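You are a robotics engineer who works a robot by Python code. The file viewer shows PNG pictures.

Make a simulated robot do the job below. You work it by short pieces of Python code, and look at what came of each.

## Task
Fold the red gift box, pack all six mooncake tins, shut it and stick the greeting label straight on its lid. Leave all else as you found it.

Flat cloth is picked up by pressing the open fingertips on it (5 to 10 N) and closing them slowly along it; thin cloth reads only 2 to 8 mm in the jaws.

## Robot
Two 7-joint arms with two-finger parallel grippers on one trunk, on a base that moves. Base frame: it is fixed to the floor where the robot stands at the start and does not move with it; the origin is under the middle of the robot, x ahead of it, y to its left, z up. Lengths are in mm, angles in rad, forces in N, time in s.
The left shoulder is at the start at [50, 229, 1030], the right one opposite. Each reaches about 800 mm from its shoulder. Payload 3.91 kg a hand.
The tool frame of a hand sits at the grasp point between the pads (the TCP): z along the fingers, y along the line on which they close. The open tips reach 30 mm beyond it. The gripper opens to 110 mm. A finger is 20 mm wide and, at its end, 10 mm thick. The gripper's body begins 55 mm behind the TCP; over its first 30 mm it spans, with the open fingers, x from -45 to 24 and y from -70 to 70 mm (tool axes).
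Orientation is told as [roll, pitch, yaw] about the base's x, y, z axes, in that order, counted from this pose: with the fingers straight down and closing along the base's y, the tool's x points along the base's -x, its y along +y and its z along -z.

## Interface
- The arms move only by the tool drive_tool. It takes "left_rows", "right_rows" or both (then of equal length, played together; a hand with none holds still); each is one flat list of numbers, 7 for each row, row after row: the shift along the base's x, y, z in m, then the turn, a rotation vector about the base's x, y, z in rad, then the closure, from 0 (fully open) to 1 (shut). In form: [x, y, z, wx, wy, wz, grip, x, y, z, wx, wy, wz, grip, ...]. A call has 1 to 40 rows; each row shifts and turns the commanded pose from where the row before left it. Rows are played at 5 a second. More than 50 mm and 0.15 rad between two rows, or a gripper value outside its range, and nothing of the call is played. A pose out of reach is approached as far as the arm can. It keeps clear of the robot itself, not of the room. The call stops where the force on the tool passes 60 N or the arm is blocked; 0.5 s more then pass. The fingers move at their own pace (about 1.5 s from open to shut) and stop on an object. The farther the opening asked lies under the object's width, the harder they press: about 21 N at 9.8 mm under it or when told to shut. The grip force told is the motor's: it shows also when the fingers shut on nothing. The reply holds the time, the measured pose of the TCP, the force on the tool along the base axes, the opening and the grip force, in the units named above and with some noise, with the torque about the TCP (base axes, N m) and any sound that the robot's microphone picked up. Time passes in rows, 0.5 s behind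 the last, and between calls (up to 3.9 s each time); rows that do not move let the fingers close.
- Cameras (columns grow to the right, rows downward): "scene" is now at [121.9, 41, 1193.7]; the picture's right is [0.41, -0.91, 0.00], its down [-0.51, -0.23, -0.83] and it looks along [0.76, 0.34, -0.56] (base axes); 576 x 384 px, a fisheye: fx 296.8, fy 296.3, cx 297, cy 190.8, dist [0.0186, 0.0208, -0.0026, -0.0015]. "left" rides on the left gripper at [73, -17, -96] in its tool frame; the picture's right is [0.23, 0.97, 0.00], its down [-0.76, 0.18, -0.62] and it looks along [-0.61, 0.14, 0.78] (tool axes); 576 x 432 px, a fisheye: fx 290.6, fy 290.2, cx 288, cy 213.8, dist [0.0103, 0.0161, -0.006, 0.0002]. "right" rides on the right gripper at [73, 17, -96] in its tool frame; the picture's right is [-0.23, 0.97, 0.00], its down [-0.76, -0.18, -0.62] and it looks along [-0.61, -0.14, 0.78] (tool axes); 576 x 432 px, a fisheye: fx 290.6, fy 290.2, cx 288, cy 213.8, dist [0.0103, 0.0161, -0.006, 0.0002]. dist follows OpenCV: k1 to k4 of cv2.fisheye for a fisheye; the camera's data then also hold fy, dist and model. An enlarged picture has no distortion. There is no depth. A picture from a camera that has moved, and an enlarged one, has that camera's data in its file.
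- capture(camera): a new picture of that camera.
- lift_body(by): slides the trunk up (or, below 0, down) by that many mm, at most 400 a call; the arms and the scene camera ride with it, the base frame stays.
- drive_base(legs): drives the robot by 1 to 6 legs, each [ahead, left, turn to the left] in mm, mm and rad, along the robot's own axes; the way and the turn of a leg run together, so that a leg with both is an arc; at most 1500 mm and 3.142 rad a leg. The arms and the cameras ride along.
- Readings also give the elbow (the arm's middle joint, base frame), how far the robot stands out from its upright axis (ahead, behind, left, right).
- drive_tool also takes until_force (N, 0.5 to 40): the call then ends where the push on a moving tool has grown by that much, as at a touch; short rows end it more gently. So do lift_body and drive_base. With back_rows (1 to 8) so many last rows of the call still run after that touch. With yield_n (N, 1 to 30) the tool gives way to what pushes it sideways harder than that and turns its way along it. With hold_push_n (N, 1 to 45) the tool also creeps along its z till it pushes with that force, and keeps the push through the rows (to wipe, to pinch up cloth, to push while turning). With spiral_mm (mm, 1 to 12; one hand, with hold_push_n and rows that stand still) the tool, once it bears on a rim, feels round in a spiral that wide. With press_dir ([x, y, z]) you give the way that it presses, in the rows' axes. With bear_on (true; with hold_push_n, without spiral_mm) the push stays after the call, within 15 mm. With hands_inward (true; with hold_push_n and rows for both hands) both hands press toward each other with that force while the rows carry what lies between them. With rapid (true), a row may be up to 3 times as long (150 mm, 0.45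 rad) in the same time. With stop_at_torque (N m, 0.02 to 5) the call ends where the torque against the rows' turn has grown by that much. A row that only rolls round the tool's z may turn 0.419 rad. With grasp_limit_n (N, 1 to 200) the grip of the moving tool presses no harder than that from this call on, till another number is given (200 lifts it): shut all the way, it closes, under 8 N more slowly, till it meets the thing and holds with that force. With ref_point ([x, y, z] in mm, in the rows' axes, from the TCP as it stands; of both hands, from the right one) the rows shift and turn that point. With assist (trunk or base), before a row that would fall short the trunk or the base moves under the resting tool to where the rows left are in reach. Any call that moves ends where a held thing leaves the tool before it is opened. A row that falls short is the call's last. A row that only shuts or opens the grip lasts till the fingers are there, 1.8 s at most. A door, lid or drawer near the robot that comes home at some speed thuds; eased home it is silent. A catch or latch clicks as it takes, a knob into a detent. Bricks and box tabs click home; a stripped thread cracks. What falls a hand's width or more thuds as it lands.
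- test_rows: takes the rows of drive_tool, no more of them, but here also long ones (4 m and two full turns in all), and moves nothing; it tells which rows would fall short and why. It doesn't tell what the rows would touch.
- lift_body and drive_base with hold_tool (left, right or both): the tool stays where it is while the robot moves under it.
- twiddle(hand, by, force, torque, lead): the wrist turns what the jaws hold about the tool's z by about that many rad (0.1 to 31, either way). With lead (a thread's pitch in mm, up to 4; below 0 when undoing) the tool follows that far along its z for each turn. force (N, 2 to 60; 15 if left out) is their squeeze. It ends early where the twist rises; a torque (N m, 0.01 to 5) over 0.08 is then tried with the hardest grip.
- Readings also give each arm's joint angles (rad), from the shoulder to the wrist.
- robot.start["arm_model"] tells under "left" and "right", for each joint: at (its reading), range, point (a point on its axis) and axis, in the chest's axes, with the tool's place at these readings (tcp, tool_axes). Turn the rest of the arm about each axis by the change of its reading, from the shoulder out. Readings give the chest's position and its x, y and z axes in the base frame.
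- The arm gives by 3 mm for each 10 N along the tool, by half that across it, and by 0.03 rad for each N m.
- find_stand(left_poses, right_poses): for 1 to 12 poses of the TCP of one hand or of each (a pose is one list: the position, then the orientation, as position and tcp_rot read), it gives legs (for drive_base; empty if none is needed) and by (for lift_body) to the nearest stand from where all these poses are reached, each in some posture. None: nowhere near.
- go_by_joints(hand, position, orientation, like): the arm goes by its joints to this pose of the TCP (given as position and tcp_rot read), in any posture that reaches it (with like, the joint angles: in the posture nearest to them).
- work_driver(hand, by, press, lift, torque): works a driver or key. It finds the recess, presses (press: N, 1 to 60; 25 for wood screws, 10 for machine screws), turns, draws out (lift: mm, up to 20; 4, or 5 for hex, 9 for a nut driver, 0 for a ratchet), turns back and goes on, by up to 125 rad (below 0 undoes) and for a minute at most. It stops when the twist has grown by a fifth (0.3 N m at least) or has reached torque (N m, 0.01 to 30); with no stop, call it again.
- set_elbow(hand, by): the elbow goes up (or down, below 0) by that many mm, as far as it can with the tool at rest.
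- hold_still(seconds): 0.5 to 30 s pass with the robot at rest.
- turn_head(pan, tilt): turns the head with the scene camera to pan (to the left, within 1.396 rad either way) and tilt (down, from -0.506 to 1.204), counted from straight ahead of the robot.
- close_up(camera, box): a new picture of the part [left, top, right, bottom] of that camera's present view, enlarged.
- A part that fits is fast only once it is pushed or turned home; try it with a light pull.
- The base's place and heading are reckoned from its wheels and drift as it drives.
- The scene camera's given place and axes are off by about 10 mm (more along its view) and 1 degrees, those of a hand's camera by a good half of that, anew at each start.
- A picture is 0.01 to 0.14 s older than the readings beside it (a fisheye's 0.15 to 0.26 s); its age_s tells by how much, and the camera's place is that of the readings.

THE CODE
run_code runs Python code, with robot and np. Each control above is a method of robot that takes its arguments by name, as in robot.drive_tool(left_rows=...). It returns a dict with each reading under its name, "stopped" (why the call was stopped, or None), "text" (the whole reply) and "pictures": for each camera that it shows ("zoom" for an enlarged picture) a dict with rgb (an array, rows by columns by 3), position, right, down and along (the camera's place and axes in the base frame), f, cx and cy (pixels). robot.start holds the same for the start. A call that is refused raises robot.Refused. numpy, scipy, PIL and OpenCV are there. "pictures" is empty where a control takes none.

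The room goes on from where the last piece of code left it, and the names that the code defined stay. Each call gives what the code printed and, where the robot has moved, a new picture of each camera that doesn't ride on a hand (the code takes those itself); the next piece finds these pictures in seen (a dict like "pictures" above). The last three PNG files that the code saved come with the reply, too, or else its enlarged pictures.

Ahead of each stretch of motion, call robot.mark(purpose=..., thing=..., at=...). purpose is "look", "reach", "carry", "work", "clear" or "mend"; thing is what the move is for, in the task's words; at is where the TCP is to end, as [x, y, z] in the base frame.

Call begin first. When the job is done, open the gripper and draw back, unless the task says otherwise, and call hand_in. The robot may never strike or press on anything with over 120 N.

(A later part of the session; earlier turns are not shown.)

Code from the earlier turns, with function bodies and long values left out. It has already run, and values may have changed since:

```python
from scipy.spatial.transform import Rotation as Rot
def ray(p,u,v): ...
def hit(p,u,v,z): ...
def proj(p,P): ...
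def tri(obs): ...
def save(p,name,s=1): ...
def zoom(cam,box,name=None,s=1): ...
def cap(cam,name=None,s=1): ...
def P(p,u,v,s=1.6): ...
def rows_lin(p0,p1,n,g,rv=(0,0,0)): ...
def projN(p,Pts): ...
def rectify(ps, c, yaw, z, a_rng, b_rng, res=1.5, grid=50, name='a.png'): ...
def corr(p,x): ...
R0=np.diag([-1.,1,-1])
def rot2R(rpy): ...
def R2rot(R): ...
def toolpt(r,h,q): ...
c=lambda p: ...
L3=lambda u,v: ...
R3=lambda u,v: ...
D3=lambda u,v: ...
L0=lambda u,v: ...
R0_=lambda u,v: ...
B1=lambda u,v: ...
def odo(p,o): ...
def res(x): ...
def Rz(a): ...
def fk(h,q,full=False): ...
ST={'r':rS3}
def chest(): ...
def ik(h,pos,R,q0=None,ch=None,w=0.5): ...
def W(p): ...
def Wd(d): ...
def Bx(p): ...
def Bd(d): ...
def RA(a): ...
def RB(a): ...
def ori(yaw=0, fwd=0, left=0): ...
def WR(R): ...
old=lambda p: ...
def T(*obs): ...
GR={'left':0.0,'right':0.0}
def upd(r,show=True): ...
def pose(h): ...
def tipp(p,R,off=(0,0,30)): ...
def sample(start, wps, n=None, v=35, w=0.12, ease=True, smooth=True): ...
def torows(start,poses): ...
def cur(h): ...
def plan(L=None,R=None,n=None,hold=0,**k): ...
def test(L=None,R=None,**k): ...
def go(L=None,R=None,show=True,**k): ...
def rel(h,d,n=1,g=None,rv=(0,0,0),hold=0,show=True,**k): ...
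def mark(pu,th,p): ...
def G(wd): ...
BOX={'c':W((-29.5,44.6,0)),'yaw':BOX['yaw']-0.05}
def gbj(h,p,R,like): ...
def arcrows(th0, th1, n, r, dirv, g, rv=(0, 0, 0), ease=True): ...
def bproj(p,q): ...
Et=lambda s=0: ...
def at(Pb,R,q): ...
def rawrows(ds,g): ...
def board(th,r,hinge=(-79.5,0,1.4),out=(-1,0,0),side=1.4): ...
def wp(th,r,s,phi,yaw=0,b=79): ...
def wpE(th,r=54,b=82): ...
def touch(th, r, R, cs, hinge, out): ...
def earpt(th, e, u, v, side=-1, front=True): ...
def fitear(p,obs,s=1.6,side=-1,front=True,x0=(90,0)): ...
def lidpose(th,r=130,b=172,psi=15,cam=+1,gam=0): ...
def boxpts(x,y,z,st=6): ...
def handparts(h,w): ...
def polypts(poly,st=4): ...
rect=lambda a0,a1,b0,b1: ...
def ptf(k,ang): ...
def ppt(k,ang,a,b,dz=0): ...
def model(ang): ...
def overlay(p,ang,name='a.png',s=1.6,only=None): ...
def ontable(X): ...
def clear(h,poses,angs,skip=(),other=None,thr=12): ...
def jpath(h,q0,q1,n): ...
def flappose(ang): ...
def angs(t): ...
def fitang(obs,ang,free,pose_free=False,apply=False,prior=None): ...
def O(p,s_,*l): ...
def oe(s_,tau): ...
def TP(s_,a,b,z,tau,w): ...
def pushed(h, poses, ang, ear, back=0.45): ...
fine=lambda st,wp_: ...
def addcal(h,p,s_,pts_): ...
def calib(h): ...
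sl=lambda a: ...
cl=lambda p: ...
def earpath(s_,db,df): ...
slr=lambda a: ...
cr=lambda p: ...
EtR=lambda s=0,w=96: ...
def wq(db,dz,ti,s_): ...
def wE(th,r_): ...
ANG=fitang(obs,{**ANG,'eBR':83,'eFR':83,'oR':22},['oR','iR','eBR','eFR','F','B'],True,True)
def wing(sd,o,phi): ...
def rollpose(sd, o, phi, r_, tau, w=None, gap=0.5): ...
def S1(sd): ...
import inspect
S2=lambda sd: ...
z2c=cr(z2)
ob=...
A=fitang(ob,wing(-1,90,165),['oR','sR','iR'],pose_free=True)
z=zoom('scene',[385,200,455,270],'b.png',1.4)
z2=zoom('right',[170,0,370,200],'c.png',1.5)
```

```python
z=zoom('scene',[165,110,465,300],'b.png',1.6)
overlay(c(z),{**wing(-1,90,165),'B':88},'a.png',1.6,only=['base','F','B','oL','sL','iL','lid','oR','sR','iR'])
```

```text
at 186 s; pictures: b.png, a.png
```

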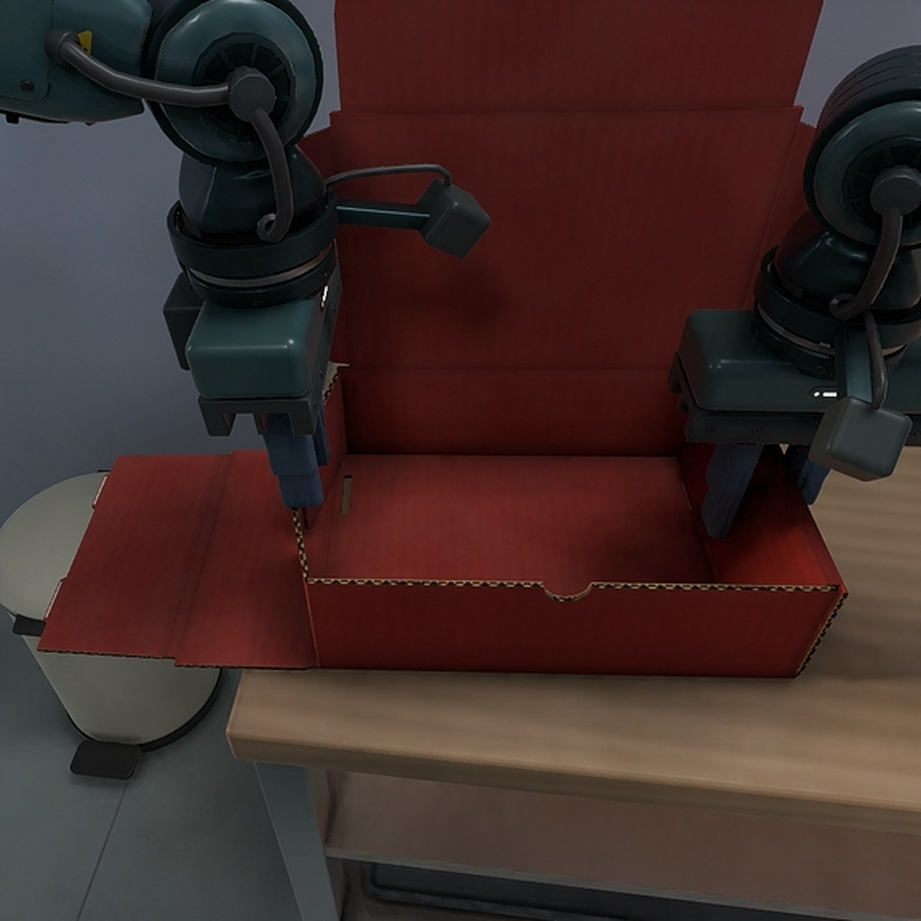

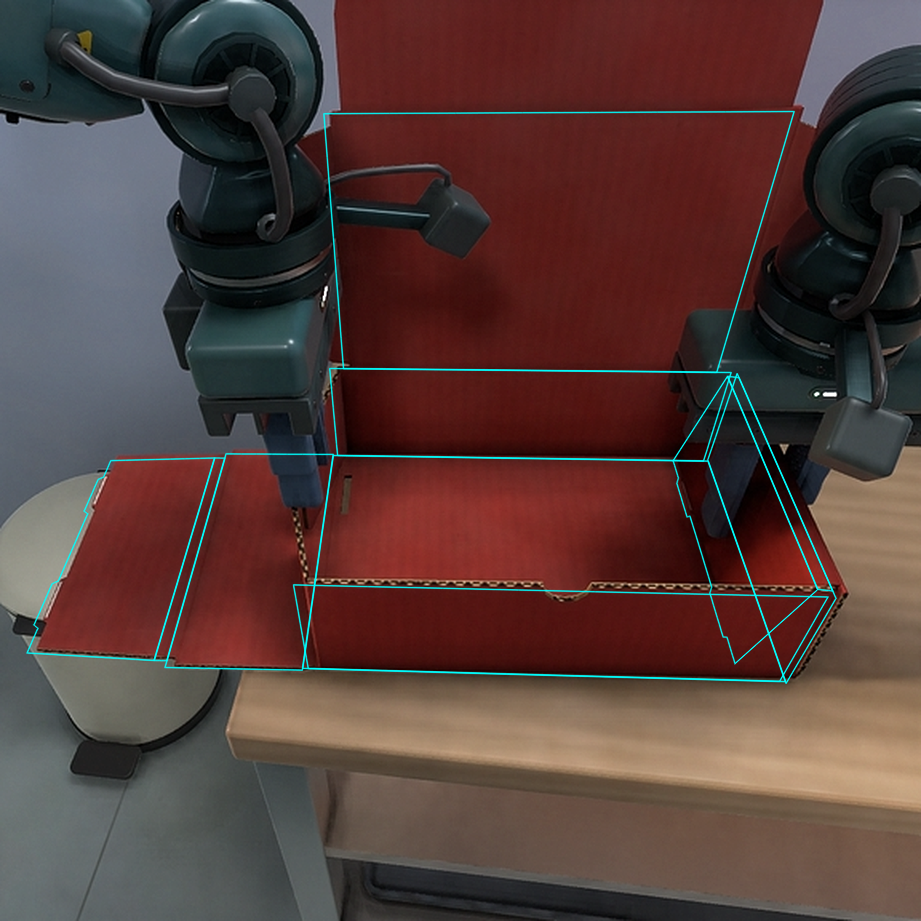

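```python
def px(p,X,s_): return ((proj(p,W(X))+0.5)*s_-0.5).round(0)
P,R=pose('right');w=ST['r']['right_grip_width']
for y in (w/2,w/2+10,-w/2,-w/2-10): print(y,px(c(z),P+R@[10,y,30],1.6))
P,R=pose('left');w=ST['r']['left_grip_width']
for x in (-10,10): print('L',px(c(z),P+R@[x,w/2+10,30],1.6))
ob=O(z,1.6,('iL',-73.5,276,1.4,38,651),('iL',73.5,276,1.4,116,457),('oL',-80.5,198,1.4,175,664),('oL',80.5,198,1.4,233,451),('F',-152.5,121.5,0,307,580),('F',-152.5,-121.5,0,838,589),('F',-79.5,-121.5,-1.4,794,677),('lid',308,113,1.4,331,112),('lid',308,-113,1.4,802,107),('oR',-80.5,-198,-1.4,848,594))
A=fitang(ob,{**wing(-1,90,165),'B':88},['F','B','oL','oR'],pose_free=True)
zz=zoom('scene',[385,200,455,270],'b.png',1.4)
P,R=pose('right');w=ST['r']['right_grip_width']
for y in (w/2,w/2+10,-w/2,-w/2-10): print(y,px(c(zz),P+R@[10,y,30],1.4))
```

```text
10.95 [721. 542.]
20.95 [703. 542.]
-10.95 [761. 543.]
-20.95 [779. 544.]
L [279. 511.]
L [316. 511.]
{'F': 91.2, 'B': 87.5, 'oL': -0.3, 'oR': 91.0, 'da': 2.0, 'db': -5.8, 'mrad': 8.9} [-2. -0.  0.  1.  1.  1. -0.  0.  1.  0.  0. -1. -3.  1.  3. -0. -0.  1.
  0. -2.]
10.95 [283. 390.]
20.95 [221. 388.]
-10.95 [421. 394.]
-20.95 [484. 395.]
at 186 s; pictures: b.png
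```

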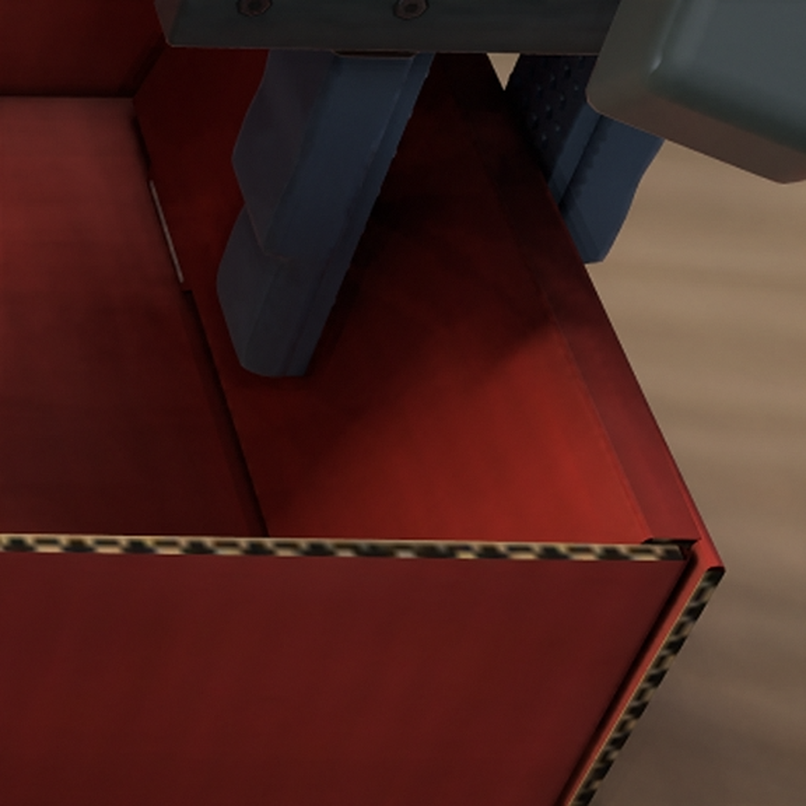

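```python
mark('work','right inner wall of the gift box',(0,-122,43))
r=go(R=[((0.4,-111.5,55),R0,G(32)),((0.4,-110.3,43),R0,G(36))],n=5,hold=1,until_force=12)
z=zoom('scene',[385,200,455,270],'b.png',1.4);z2=zoom('right',[170,0,370,200],'c.png',1.5)
```

```text
t 187.4 stopped: None
  left tcp [ -3.2 129.4  91.8] tip [ -3.4 128.   61.8] z [-0.01 -0.05 -1.  ] F [-1.7  3.7 23.9] w 20.3 gF 0.0 q [ 2.11  0.35 -2.08  1.75 -1.06  1.18 -0.46] elb [-140.  386.  379.]
  right tcp [-1.000e-01 -1.105e+02  4.200e+01] tip [-1.000e-01 -1.108e+02  1.200e+01] z [ 0.   -0.01 -1.  ] F [0.1 0.5 0.3] w 36.9 gF 0.3 q [ 1.32  0.81 -1.26  1.95 -1.69  1.76 -2.  ] elb [-138. -372.  181.]
  > right joints allow a turn about the tool's z of: [5.061, -0.873]
  > stops so far: 1
at 187 s; pictures: scene, b.png, c.png
```

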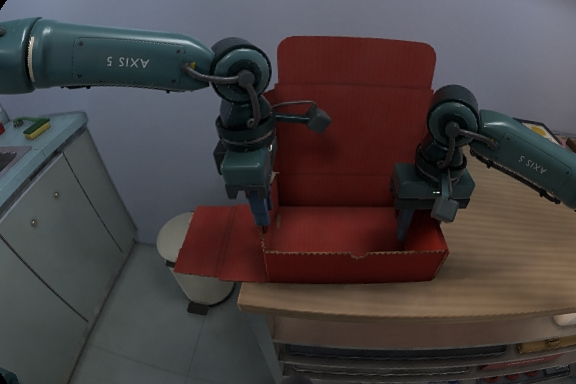

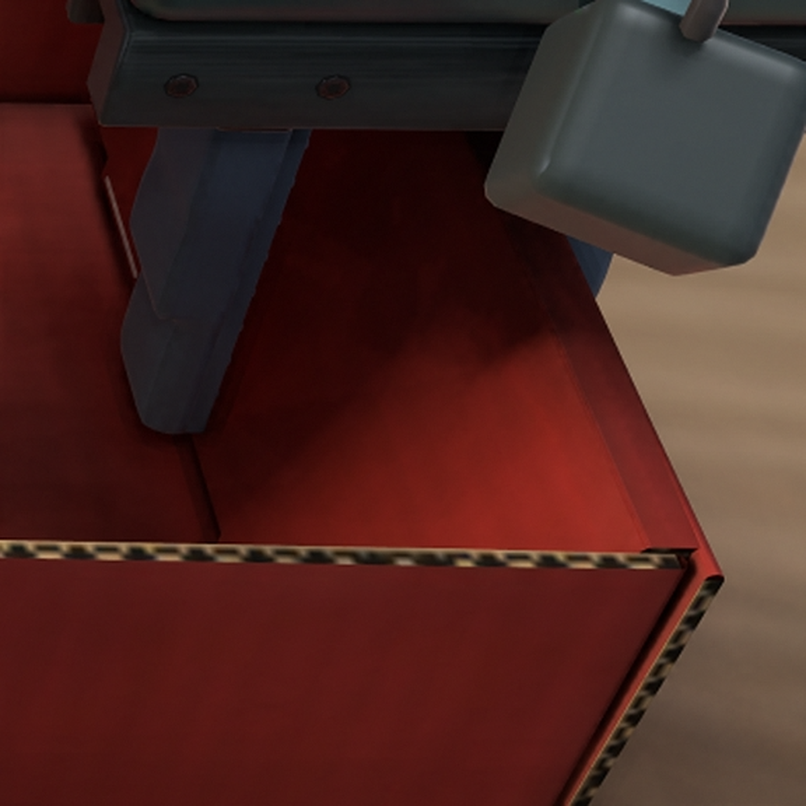

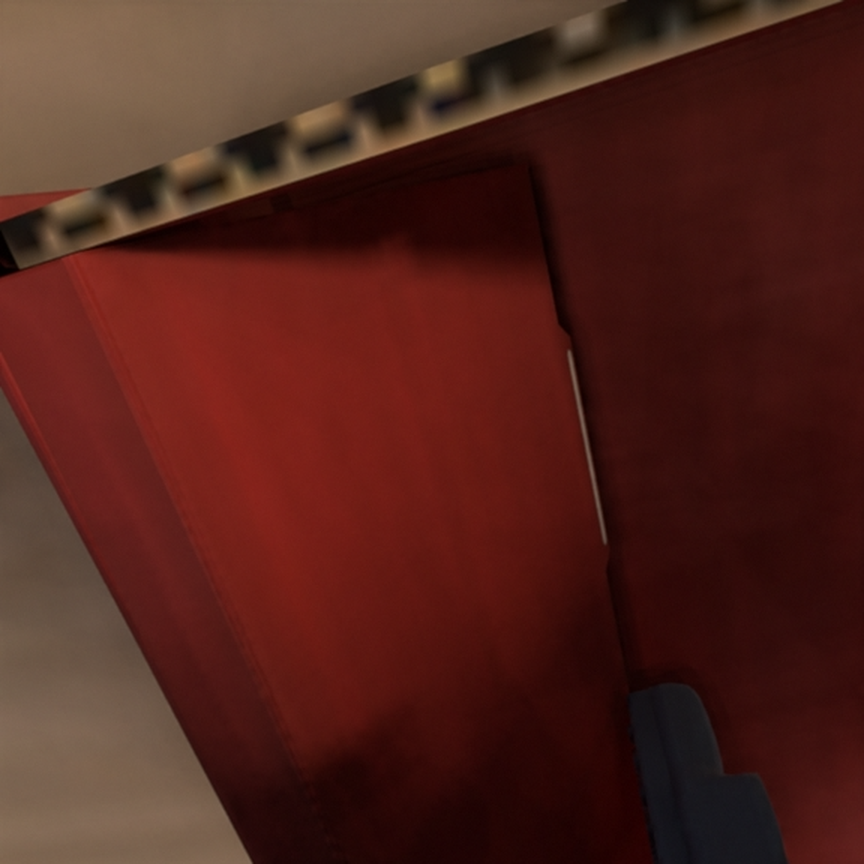

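```python
def closerows(h,db,dz,ws,hold=2):
    rows=[]
    for w_ in ws: rows+=[*(Wd((0,db,dz))/1000/len(ws)),0,0,0,G(w_)]
    rows+=[0,0,0,0,0,0,G(ws[-1])]*hold;GR[h]=G(ws[-1])
    return {h+'_rows':[float(x) for x in rows]}
r=upd(robot.drive_tool(**closerows('right',-12,1.0,[31,26,21,15,8,0],hold=3),until_force=28))
z=zoom('scene',[385,200,455,270],'b.png',1.4);z2=zoom('right',[170,0,370,200],'c.png',1.5)
```

```text
t 189.4 stopped: None
  left tcp [ -3.1 129.5  91.7] tip [ -3.3 128.   61.7] z [-0.01 -0.05 -1.  ] F [-1.3  3.9 23.6] w 20.0 gF 0.1 q [ 2.11  0.35 -2.08  1.75 -1.06  1.18 -0.46] elb [-140.  386.  379.]
  right tcp [   1.6 -122.7   43.8] tip [   1.6 -122.8   13.8] z [ 0. -0. -1.] F [-0.1  0.5  0.6] w 8.7 gF 21.4 q [ 1.32  0.85 -1.25  1.95 -1.68  1.75 -2.02] elb [-144. -376.  184.]
  > right joints allow a turn about the tool's z of: [5.061, -0.873]
  > stops so far: 1
at 189 s; pictures: scene, b.png, c.png
```

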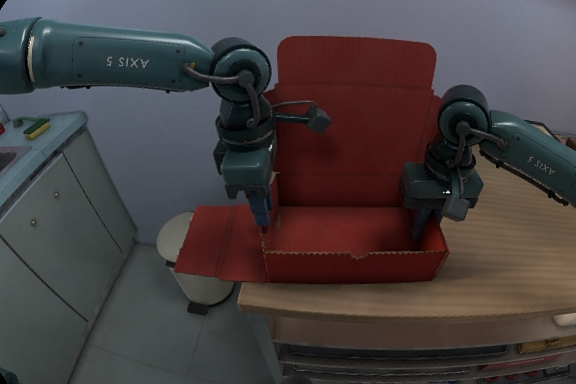

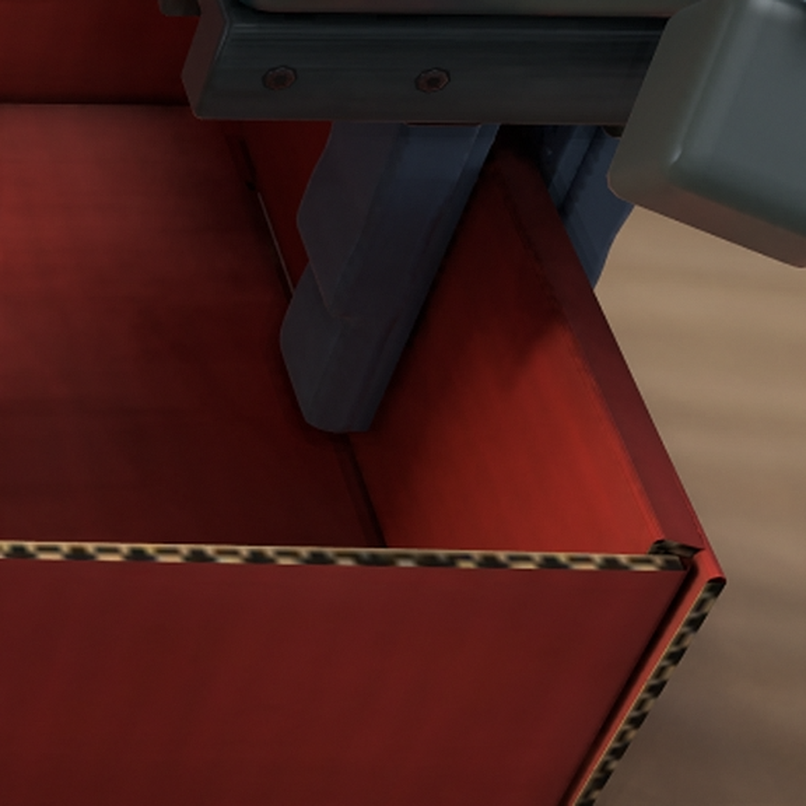

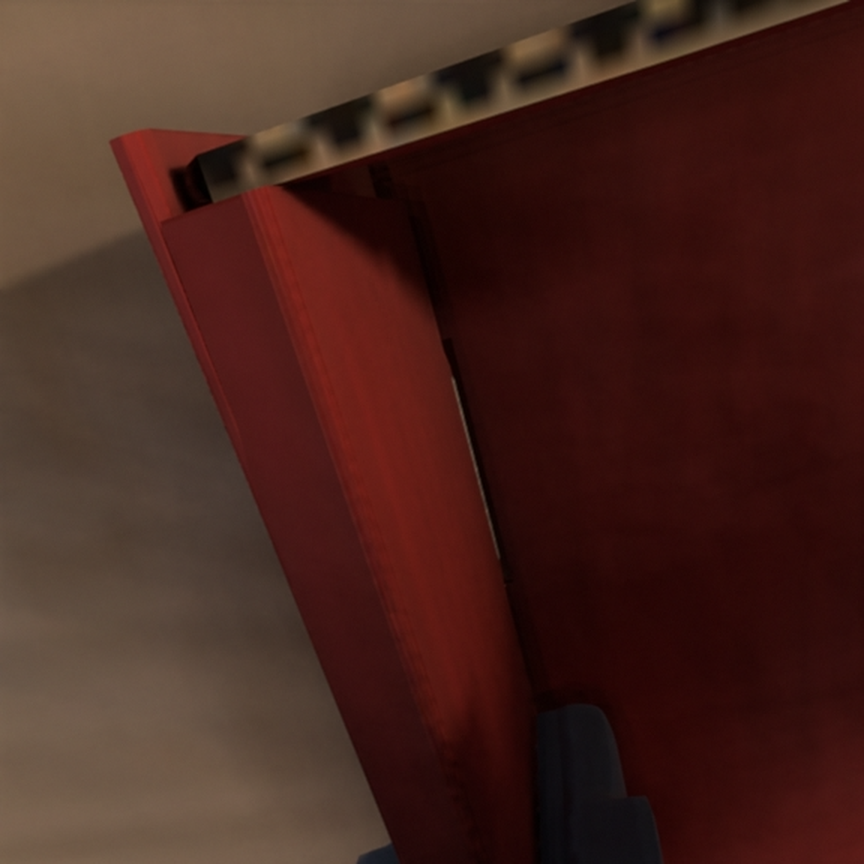

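```python
mark('work','right inner wall tabs of the gift box',(1.6,-122.7,39))
r=rel('right',(0,0,-20),n=7,g=1.0,until_force=40)
z=zoom('scene',[385,200,455,270],'b.png',1.4);z2=zoom('right',[170,0,370,200],'c.png',1.5)
```

```text
t 191.3 stopped: None
  left tcp [ -3.4 129.6  92.1] tip [ -3.5 128.   62.1] z [-0.   -0.05 -1.  ] F [-0.1  2.8 23.6] w 21.2 gF 0.0 q [ 2.11  0.35 -2.08  1.74 -1.06  1.18 -0.46] elb [-137.  391.  375.]
  right tcp [   1.3 -123.8   35. ] tip [   1.7 -124.     5. ] z [ 0.01 -0.01 -1.  ] F [-2.1 -3.  23.1] w 9.4 gF 20.8 q [ 1.3   0.85 -1.26  1.96 -1.71  1.73 -2.03] elb [-146. -377.  178.]
  > right joints allow a turn about the tool's z of: [5.061, -0.873]
  > heard: click, click
  > stops so far: 1
at 191 s; pictures: scene, b.png, c.png
```

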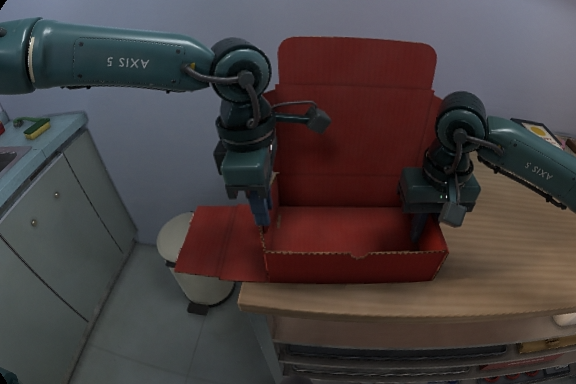

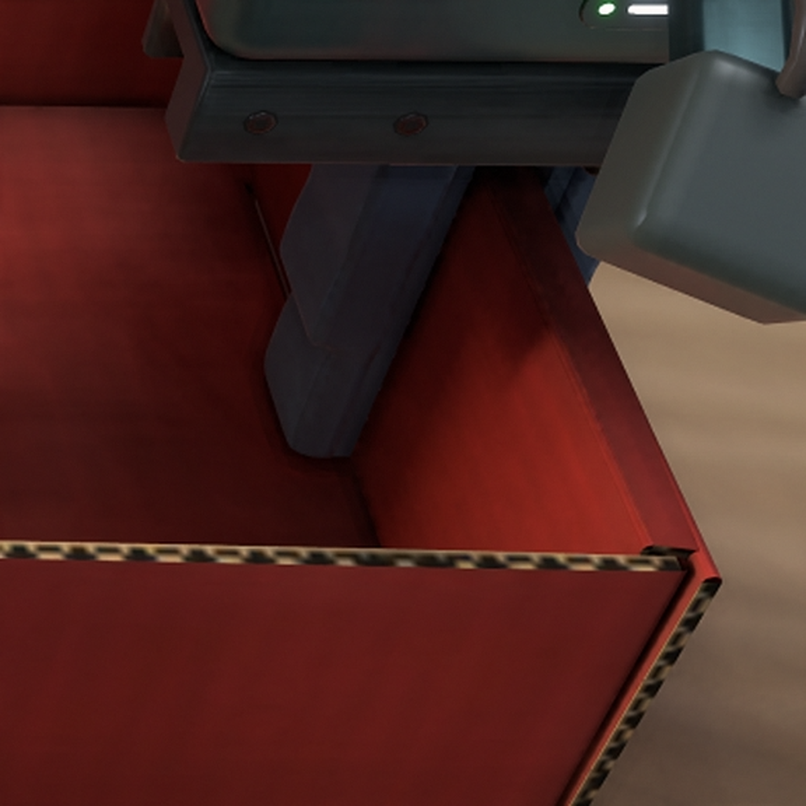

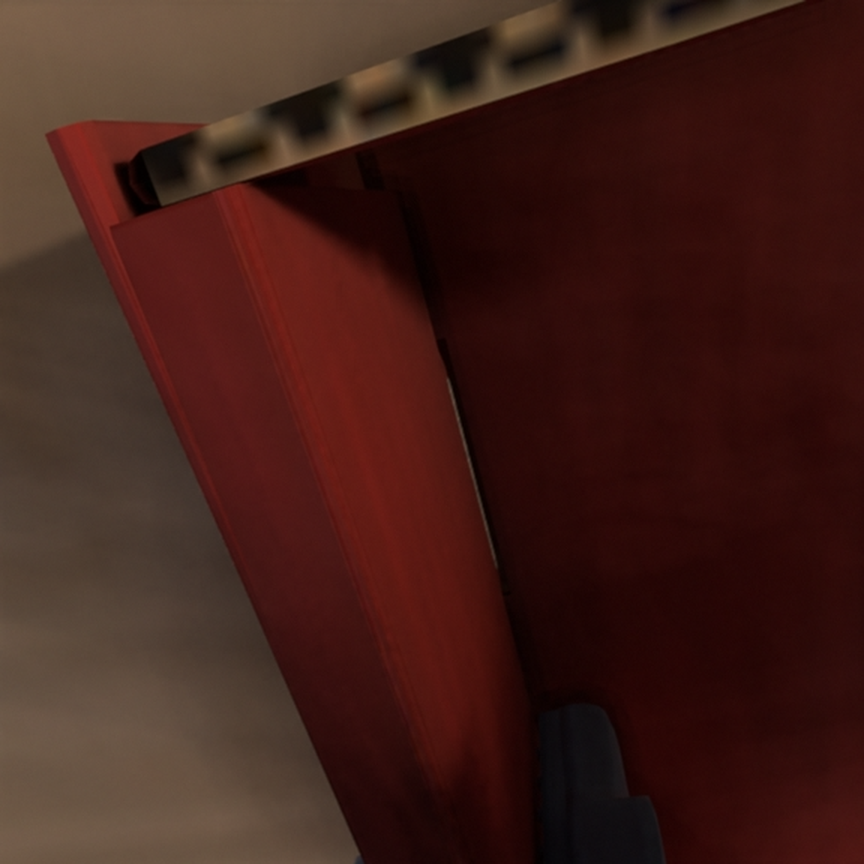

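```python
ANG.update(F=90,B=89,oR=90,sR=90,iR=90,eFR=90,eBR=90,oL=0,sL=0,iL=0)
def edgepose(sd,o,phi,tau,s_=32,off=0):
    n_='L' if sd>0 else 'R';A=wing(sd,o,phi);R=RA(-sd*tau)@R0
    X=ppt('i'+n_,A,0,sd*276,-1.4)
    return at(X,R,(0,-sd*(14+off),30-s_)),R,1.0
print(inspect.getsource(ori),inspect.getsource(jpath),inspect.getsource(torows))
A1=[((-8,136,120),ori(90,0,0),GR['left']),((-22,225,125),ori(55,0,-14),0.9),((-10,315,85),ori(15,0,-38),1.0)]
A2=[edgepose(1,0,0,50,5,14),edgepose(1,0,0,52,30,6),edgepose(1,12,2,50),edgepose(1,24,4,46)]+S1(1)
for q in A1+A2: print(np.round(q[0],1),(q[0]+q[1]@[0,0,30]).round(1),q[1][:,2].round(2),round(110*(1-q[2]),1))
ps=test(L=A1+A2[:2],v=40,w=0.13)
clear('left',ps['left'],ANG,other=cur('right'))
ps=test(L=A1+A2,v=40,w=0.13)
```

```text
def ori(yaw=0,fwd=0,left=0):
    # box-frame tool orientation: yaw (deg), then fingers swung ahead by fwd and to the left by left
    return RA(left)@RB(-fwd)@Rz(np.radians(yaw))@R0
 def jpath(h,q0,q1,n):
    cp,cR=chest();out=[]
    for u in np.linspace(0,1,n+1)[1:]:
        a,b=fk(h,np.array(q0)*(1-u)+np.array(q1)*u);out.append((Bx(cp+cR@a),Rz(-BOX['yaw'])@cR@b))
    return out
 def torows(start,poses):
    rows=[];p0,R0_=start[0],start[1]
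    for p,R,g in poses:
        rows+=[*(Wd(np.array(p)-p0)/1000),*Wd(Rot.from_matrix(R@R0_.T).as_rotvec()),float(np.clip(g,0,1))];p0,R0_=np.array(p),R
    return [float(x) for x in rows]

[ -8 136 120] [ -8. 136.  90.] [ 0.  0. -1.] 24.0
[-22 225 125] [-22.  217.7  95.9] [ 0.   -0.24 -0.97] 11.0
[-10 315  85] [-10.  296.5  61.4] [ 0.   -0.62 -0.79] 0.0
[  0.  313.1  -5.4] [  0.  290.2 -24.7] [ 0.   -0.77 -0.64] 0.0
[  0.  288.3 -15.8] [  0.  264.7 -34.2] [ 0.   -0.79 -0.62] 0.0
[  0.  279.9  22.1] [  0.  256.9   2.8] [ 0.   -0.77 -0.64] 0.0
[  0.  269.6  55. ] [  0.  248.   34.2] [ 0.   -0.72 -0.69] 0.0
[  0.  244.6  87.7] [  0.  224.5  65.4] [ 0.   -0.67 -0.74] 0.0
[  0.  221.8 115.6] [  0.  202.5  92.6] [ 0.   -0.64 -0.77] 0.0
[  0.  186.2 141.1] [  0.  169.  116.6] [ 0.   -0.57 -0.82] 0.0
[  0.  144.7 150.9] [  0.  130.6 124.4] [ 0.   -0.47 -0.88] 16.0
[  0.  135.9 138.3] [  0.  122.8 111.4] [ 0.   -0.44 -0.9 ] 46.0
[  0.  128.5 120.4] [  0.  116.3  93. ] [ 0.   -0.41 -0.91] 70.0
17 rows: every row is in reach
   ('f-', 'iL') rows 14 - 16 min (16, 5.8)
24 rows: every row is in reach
at 191 s; pictures: scene
```

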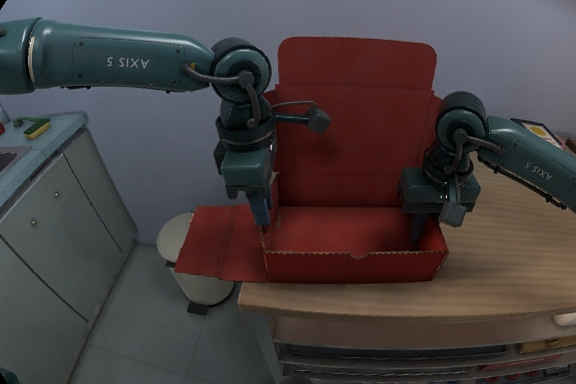

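```python
BOX['c']=W((1,-2.5,0));BOX['yaw']+=0.005
mark('reach','left side wall of the gift box',A2[0][0])
A1=[((-8,138,130),ori(90,0,0),GR['left']),((-22,225,135),ori(55,0,-14),0.9),((-10,315,95),ori(15,0,-38),1.0),((0,322,30),ori(0,0,-48),1.0)]
r=go(L=A1,v=42,w=0.135)
l_=cap('left','c.png',1.4)
```

```text
t 195.6 stopped: None
  left tcp [ -2.4 323.2  18.5] tip [ -2.3 301.1  -1.7] z [ 0.   -0.74 -0.67] F [0.7 0.7 0. ] w 0.0 gF 16.2 q [ 1.54  1.18 -1.79  1.69 -0.76  1.06 -3.02] elb [-268.  579.  220.]
  right tcp [   1.2 -121.4   33.5] tip [   1.6 -121.6    3.5] z [ 0.01 -0.01 -1.  ] F [-1.4 -3.3 21. ] w 8.9 gF 21.2 q [ 1.3   0.85 -1.26  1.96 -1.71  1.74 -2.02] elb [-148. -377.  176.]
  > left joints allow a turn about the tool's z of: [0.0, -6.283]
  > stops so far: 1
at 196 s; pictures: scene, c.png
```

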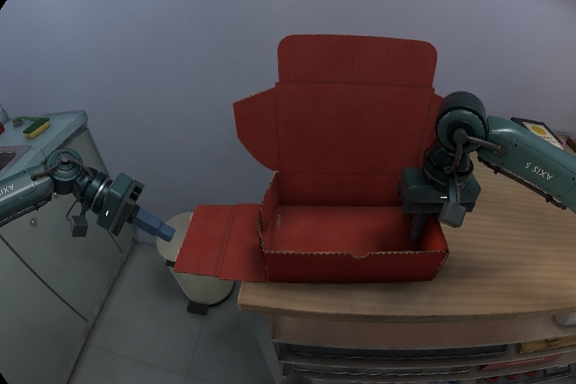

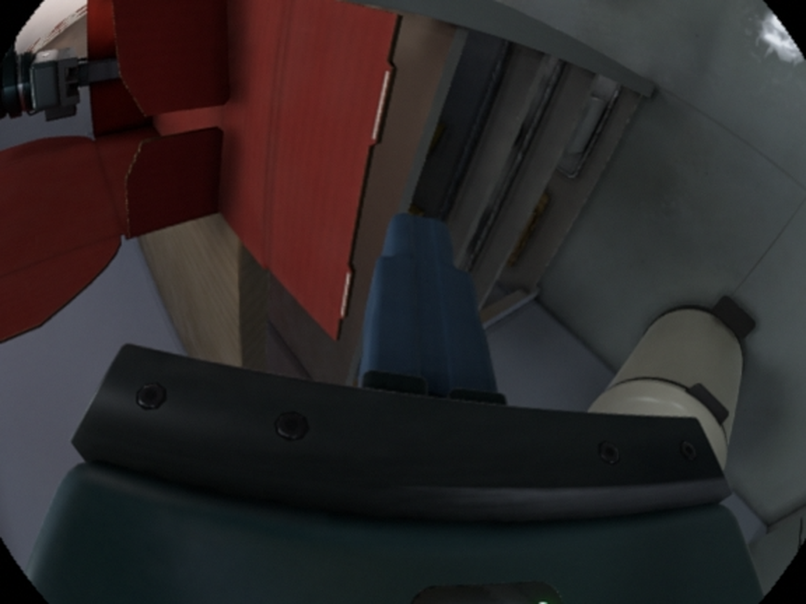

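```python
P,R=pose('left');print(np.degrees(Rot.from_matrix(R@ori(0,0,-48).T).as_rotvec()).round(1))
z=zoom('scene',[165,110,465,300],'b.png',1.6)
overlay(c(z),ANG,'a.png',1.6,only=['base','F','B','oL','sL','iL','eFL','eBL','fL'])
overlay(cl(l_),ANG,'c.png',1.5,only=['base','F','B','oL','sL','iL','eFL','eBL','fL'])
A2=[edgepose(1,0,0,49,28,6),edgepose(1,12,2,48),edgepose(1,24,4,46)]+S1(1)
ps=test(L=A2,v=20,w=0.1)
```

```text
[ 0.4 -0.5 -0.1]
18 rows: every row is in reach
at 196 s; pictures: scene, b.png, a.png, c.png
```

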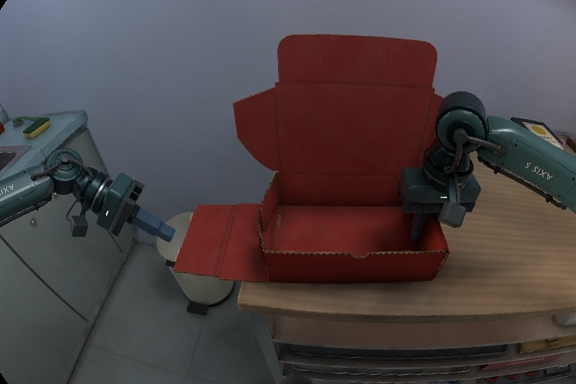

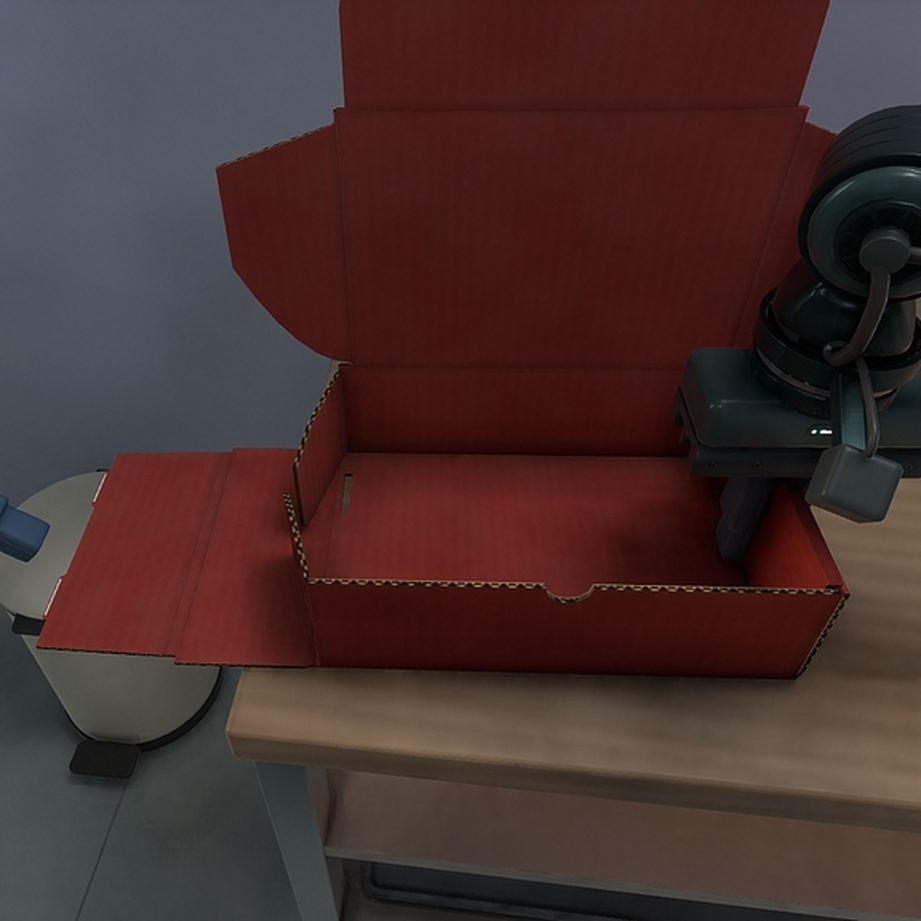

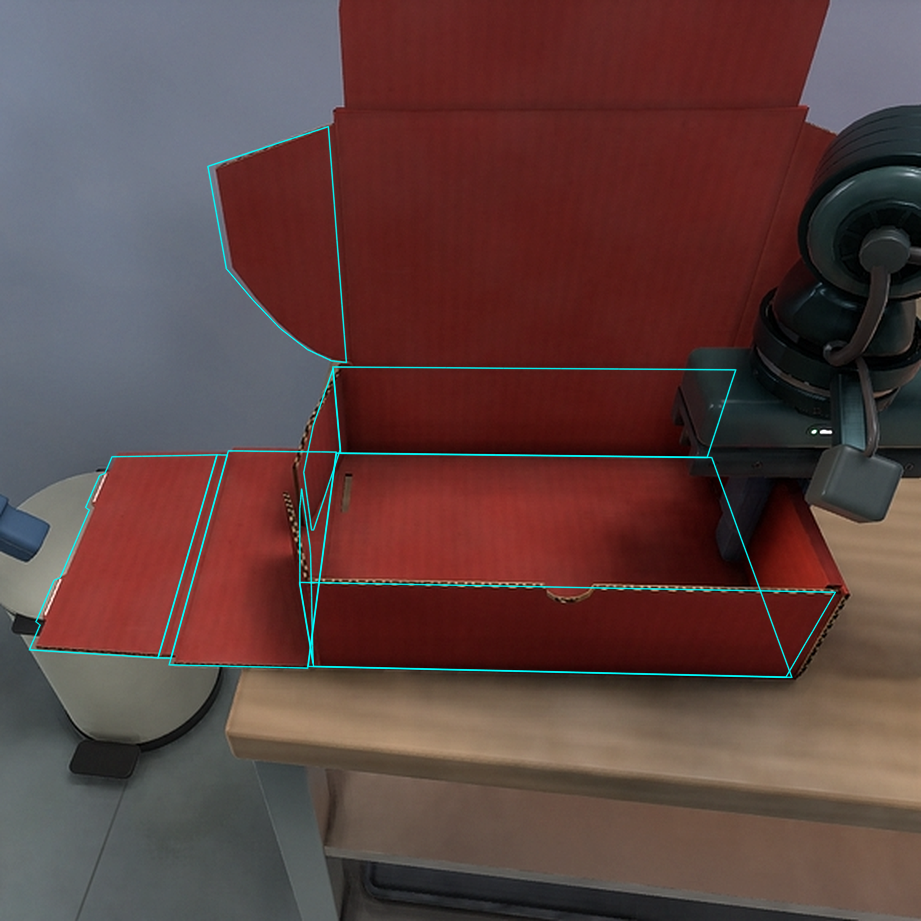

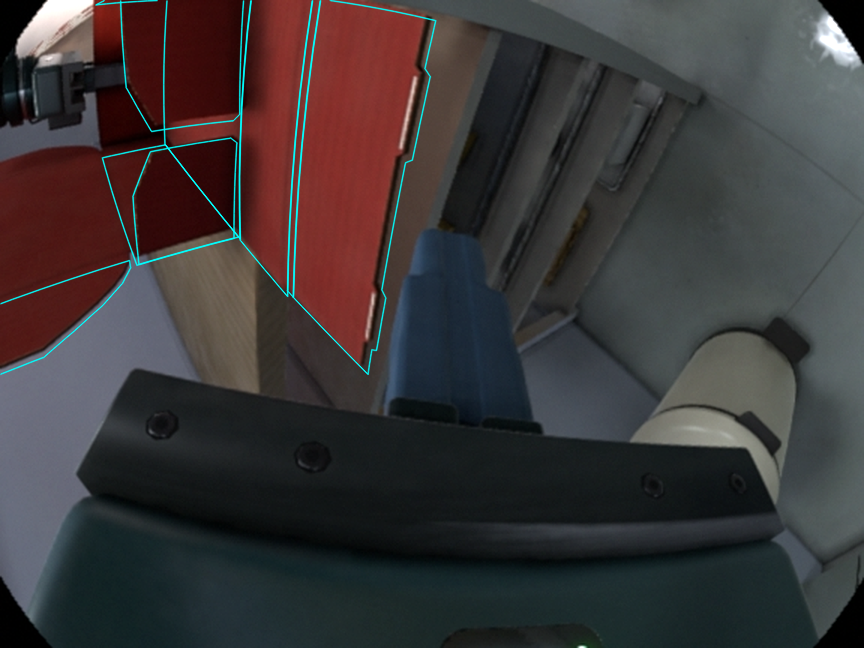

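```python
z=zoom('scene',[225,165,345,285],'b.png',1.6)
zl=zoom('left',[60,0,240,180],'c.png',1.6)
```

```text
at 196 s; pictures: b.png, c.png
```

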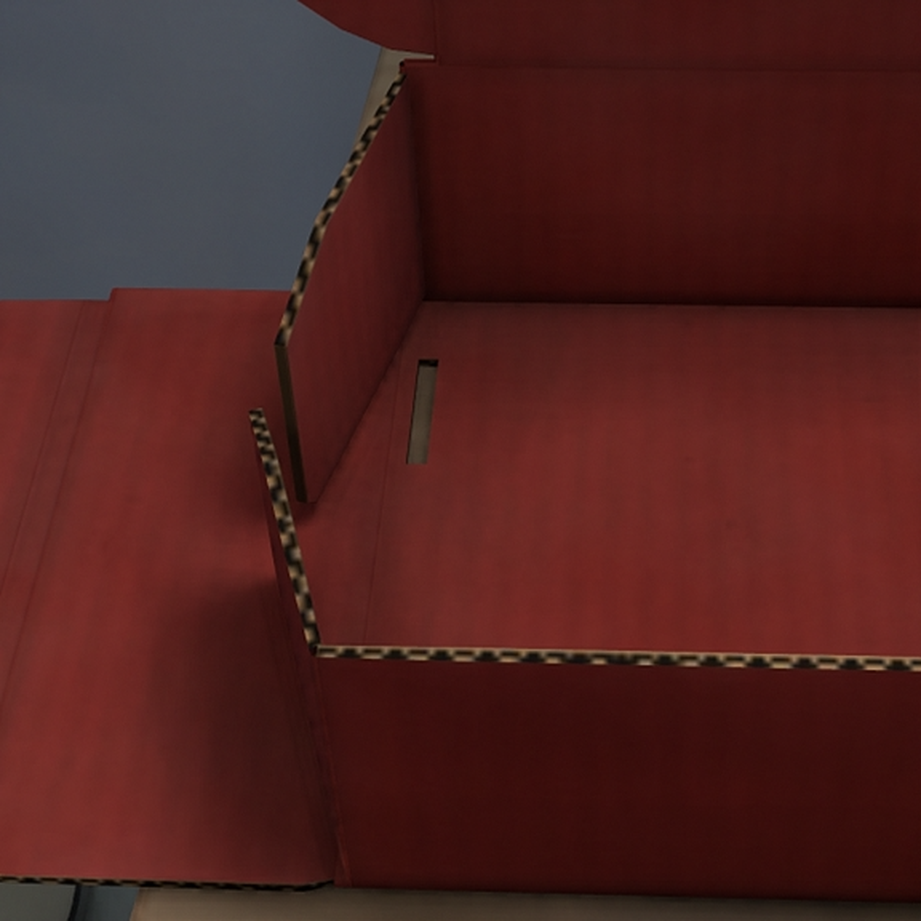

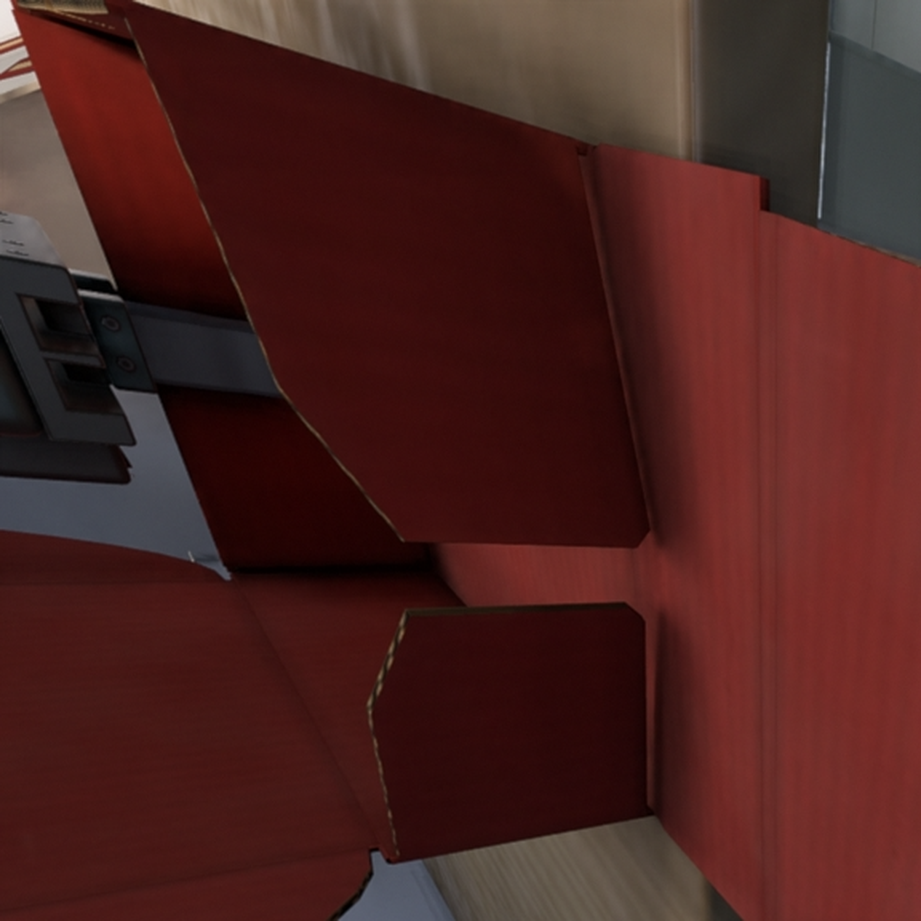

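```python
ob=O(z,1.6,('eFL',-135.5,196.5,0,256,410),('eBL',135.5,196.5,0,281,345),('eBL',87,196.5,0,302,499),('F',-152.5,121.5,0,316,651),('B',152.5,121.5,0,405,63),('oL',80.5,198,1.4,112,289),('base',58,115.3,1.4,438,360),('base',26,115.3,1.4,428,464))
A=fitang(ob,ANG,['eFL','eBL','F','B'],pose_free=True)
zlc=cl(zl);zlc['cam']='left'
ob=O(zlc,1.6,('eFL',-135.5,196.5,-1.4,402,541),('eFL',-87,196.5,-1.4,638,547),('eFL',-83,193,-1.4,651,530),('eBL',135.5,196.5,-1.4,407,613),('eBL',87,196.5,-1.4,629,605),('eBL',83,193,-1.4,644,619),('eBL',148,171,-1.4,372,708),('eFL',-148,171,-1.4,282,388),('oL',-80.5,198,1.4,759,177),('oL',80.5,124.5,1.4,655,812),('B',152.5,121.5,-1.4,396,860),('F',-152.5,121.5,-1.4,130,15))
A2_=fitang(ob,ANG,['eFL','eBL','F','B','oL'],pose_free=True)
```

```text
{'eFL': 72.6, 'eBL': 75.0, 'F': 90.6, 'B': 88.5, 'da': -0.3, 'db': -4.2, 'mrad': -2.1} [-0. -1. -1. -2.  1.  3. -0. -0. -3.  1.  2.  1.  1.  1.  0. -1.]
{'eFL': 72.4, 'eBL': 74.5, 'F': 91.9, 'B': 89.7, 'oL': -2.1, 'da': -2.3, 'db': -7.1, 'mrad': 4.6} [  6.   2.  -0.  -1.  -0.   1.  -0.  -4.   0.   4.   1.   2.  -8.   1.
  -0.   4.   0.  -0.  -5.  12. -12.   2. -20.  -1.]
at 196 s; pictures: none, as the robot has not moved
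```

```python
def TQ(tip,R,w=0): return (tipp(tip,R),R,G(w))
Rp=ori(20,0,-46)
E1=[TQ((-1,292,32),ori(4,0,-48)),TQ((-1,215,45),ori(16,0,-46)),TQ((-1,150,42),Rp),TQ((-1,112,42),Rp)]
ps=test(L=E1,v=36,w=0.12)
clear('left',ps['left'],{**ANG,'eFL':72.5,'eBL':75},other=cur('right'))
mark('work','left ears of the gift box',E1[-1][0])
r=go(L=E1,v=32,w=0.12)
z=zoom('scene',[225,165,345,285],'b.png',1.6)
l_=cap('left','c.png',1.5)
```

```text
8 rows: every row is in reach
   ('f+', 'eFL') rows 5 - 7 min (6, -0.5)
   ('f-', 'eFL') rows 5 - 7 min (6, 1.5)
   ('f-', 'eBL') rows 5 - 7 min (6, -1.0)
   ('f+', 'eBL') rows 6 - 7 min (6, -0.7)
t 197.6 stopped: None
  left tcp [  1.1 131.9  64.4] tip [  1.3 110.3  43.6] z [ 0.01 -0.72 -0.69] F [ 3.9 -0.4  0.8] w 0.0 gF 15.8 q [ 1.72  0.79 -1.86  1.86 -0.92  0.74 -2.1 ] elb [-172.  507.  254.]
  right tcp [   1.2 -121.3   33.2] tip [   1.5 -121.5    3.2] z [ 0.01 -0.01 -1.  ] F [-2.2 -2.5 20.1] w 8.9 gF 21.0 q [ 1.31  0.85 -1.26  1.96 -1.7   1.74 -2.03] elb [-149. -377.  176.]
  > left joints allow a turn about the tool's z of: [1.047, -5.934]
  > stops so far: 1
at 198 s; pictures: scene, b.png, c.png
```

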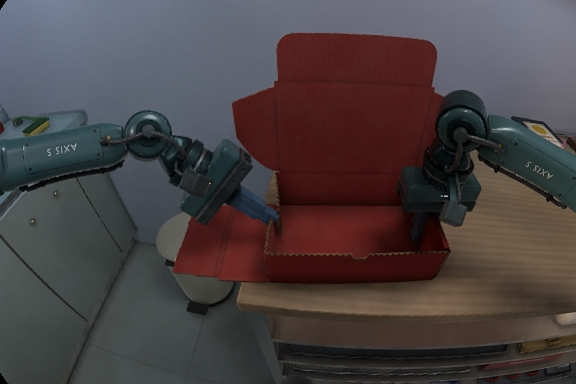

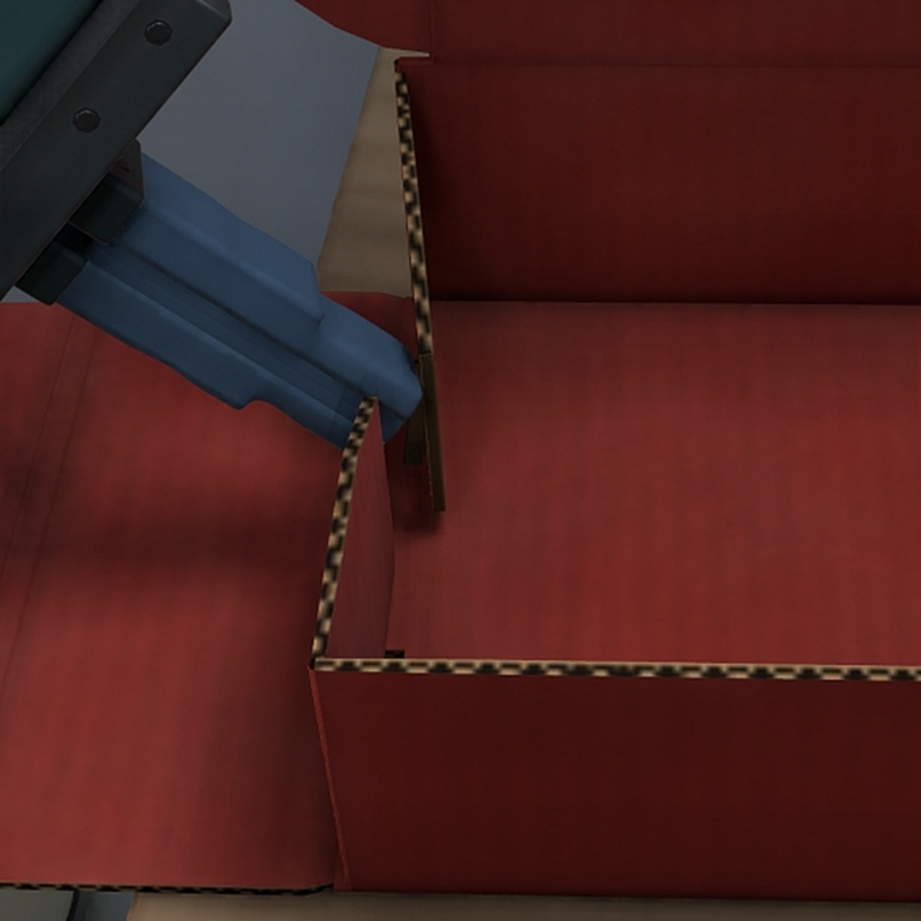

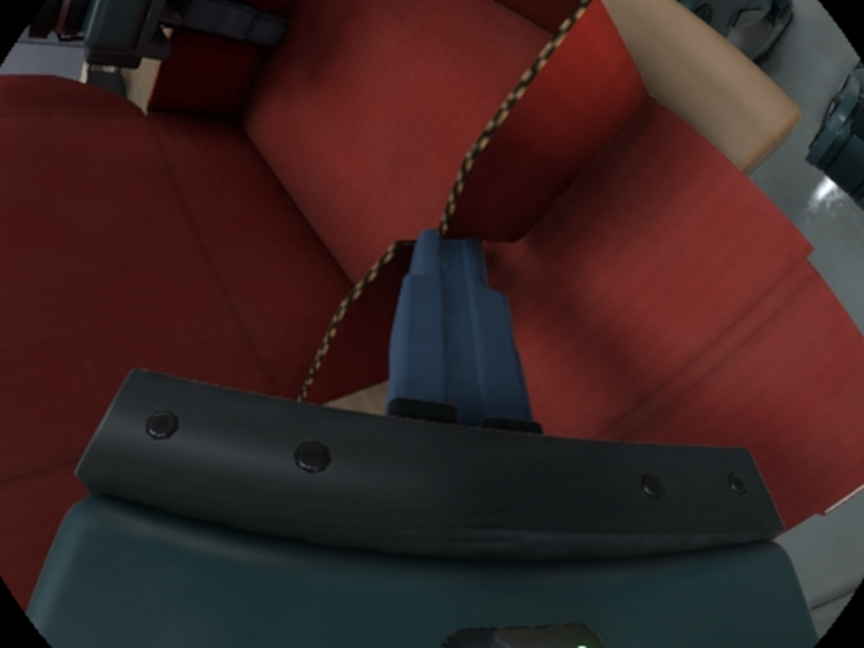

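```python
e0=edgepose(1,0,0,48,26,5);e0=(e0[0]+[0,-3,0],e0[1],1.0)
E2=[TQ((6,126,44),Rp),TQ((5,215,48),ori(12,0,-46)),TQ((1,288,30),ori(4,0,-47)),TQ((0,297,-5),ori(2,0,-48)),e0]
ps=test(L=E2,v=30,w=0.12)
clear('left',ps['left'][2:],{**ANG,'eFL':82,'eBL':82},other=cur('right'))
mark('reach','left side wall of the gift box',e0[0])
r=go(L=E2,v=30,w=0.12)
z=zoom('scene',[225,165,345,285],'b.png',1.6)
l_=cap('left','c.png',1.5)
```

```text
10 rows: every row is in reach
   ('f-', 'iL') rows 6 - 7 min (7, 2.7)
t 200.0 stopped: None
  left tcp [  0.6 289.5 -12.8] tip [  0.3 267.3 -33. ] z [-0.01 -0.74 -0.67] F [ 0.5 -0.  -0.6] w 0.0 gF 16.2 q [ 1.46  1.1  -1.79  1.7  -0.78  0.96 -2.99] elb [-249.  566.  205.]
  right tcp [   1.3 -121.2   33.2] tip [   1.6 -121.4    3.2] z [ 0.01 -0.01 -1.  ] F [-1.7 -2.5 19.1] w 8.9 gF 21.3 q [ 1.3   0.85 -1.26  1.96 -1.71  1.74 -2.03] elb [-148. -375.  177.]
  > left joints allow a turn about the tool's z of: [0.0, -6.283]
  > stops so far: 1
at 200 s; pictures: scene, b.png, c.png
```

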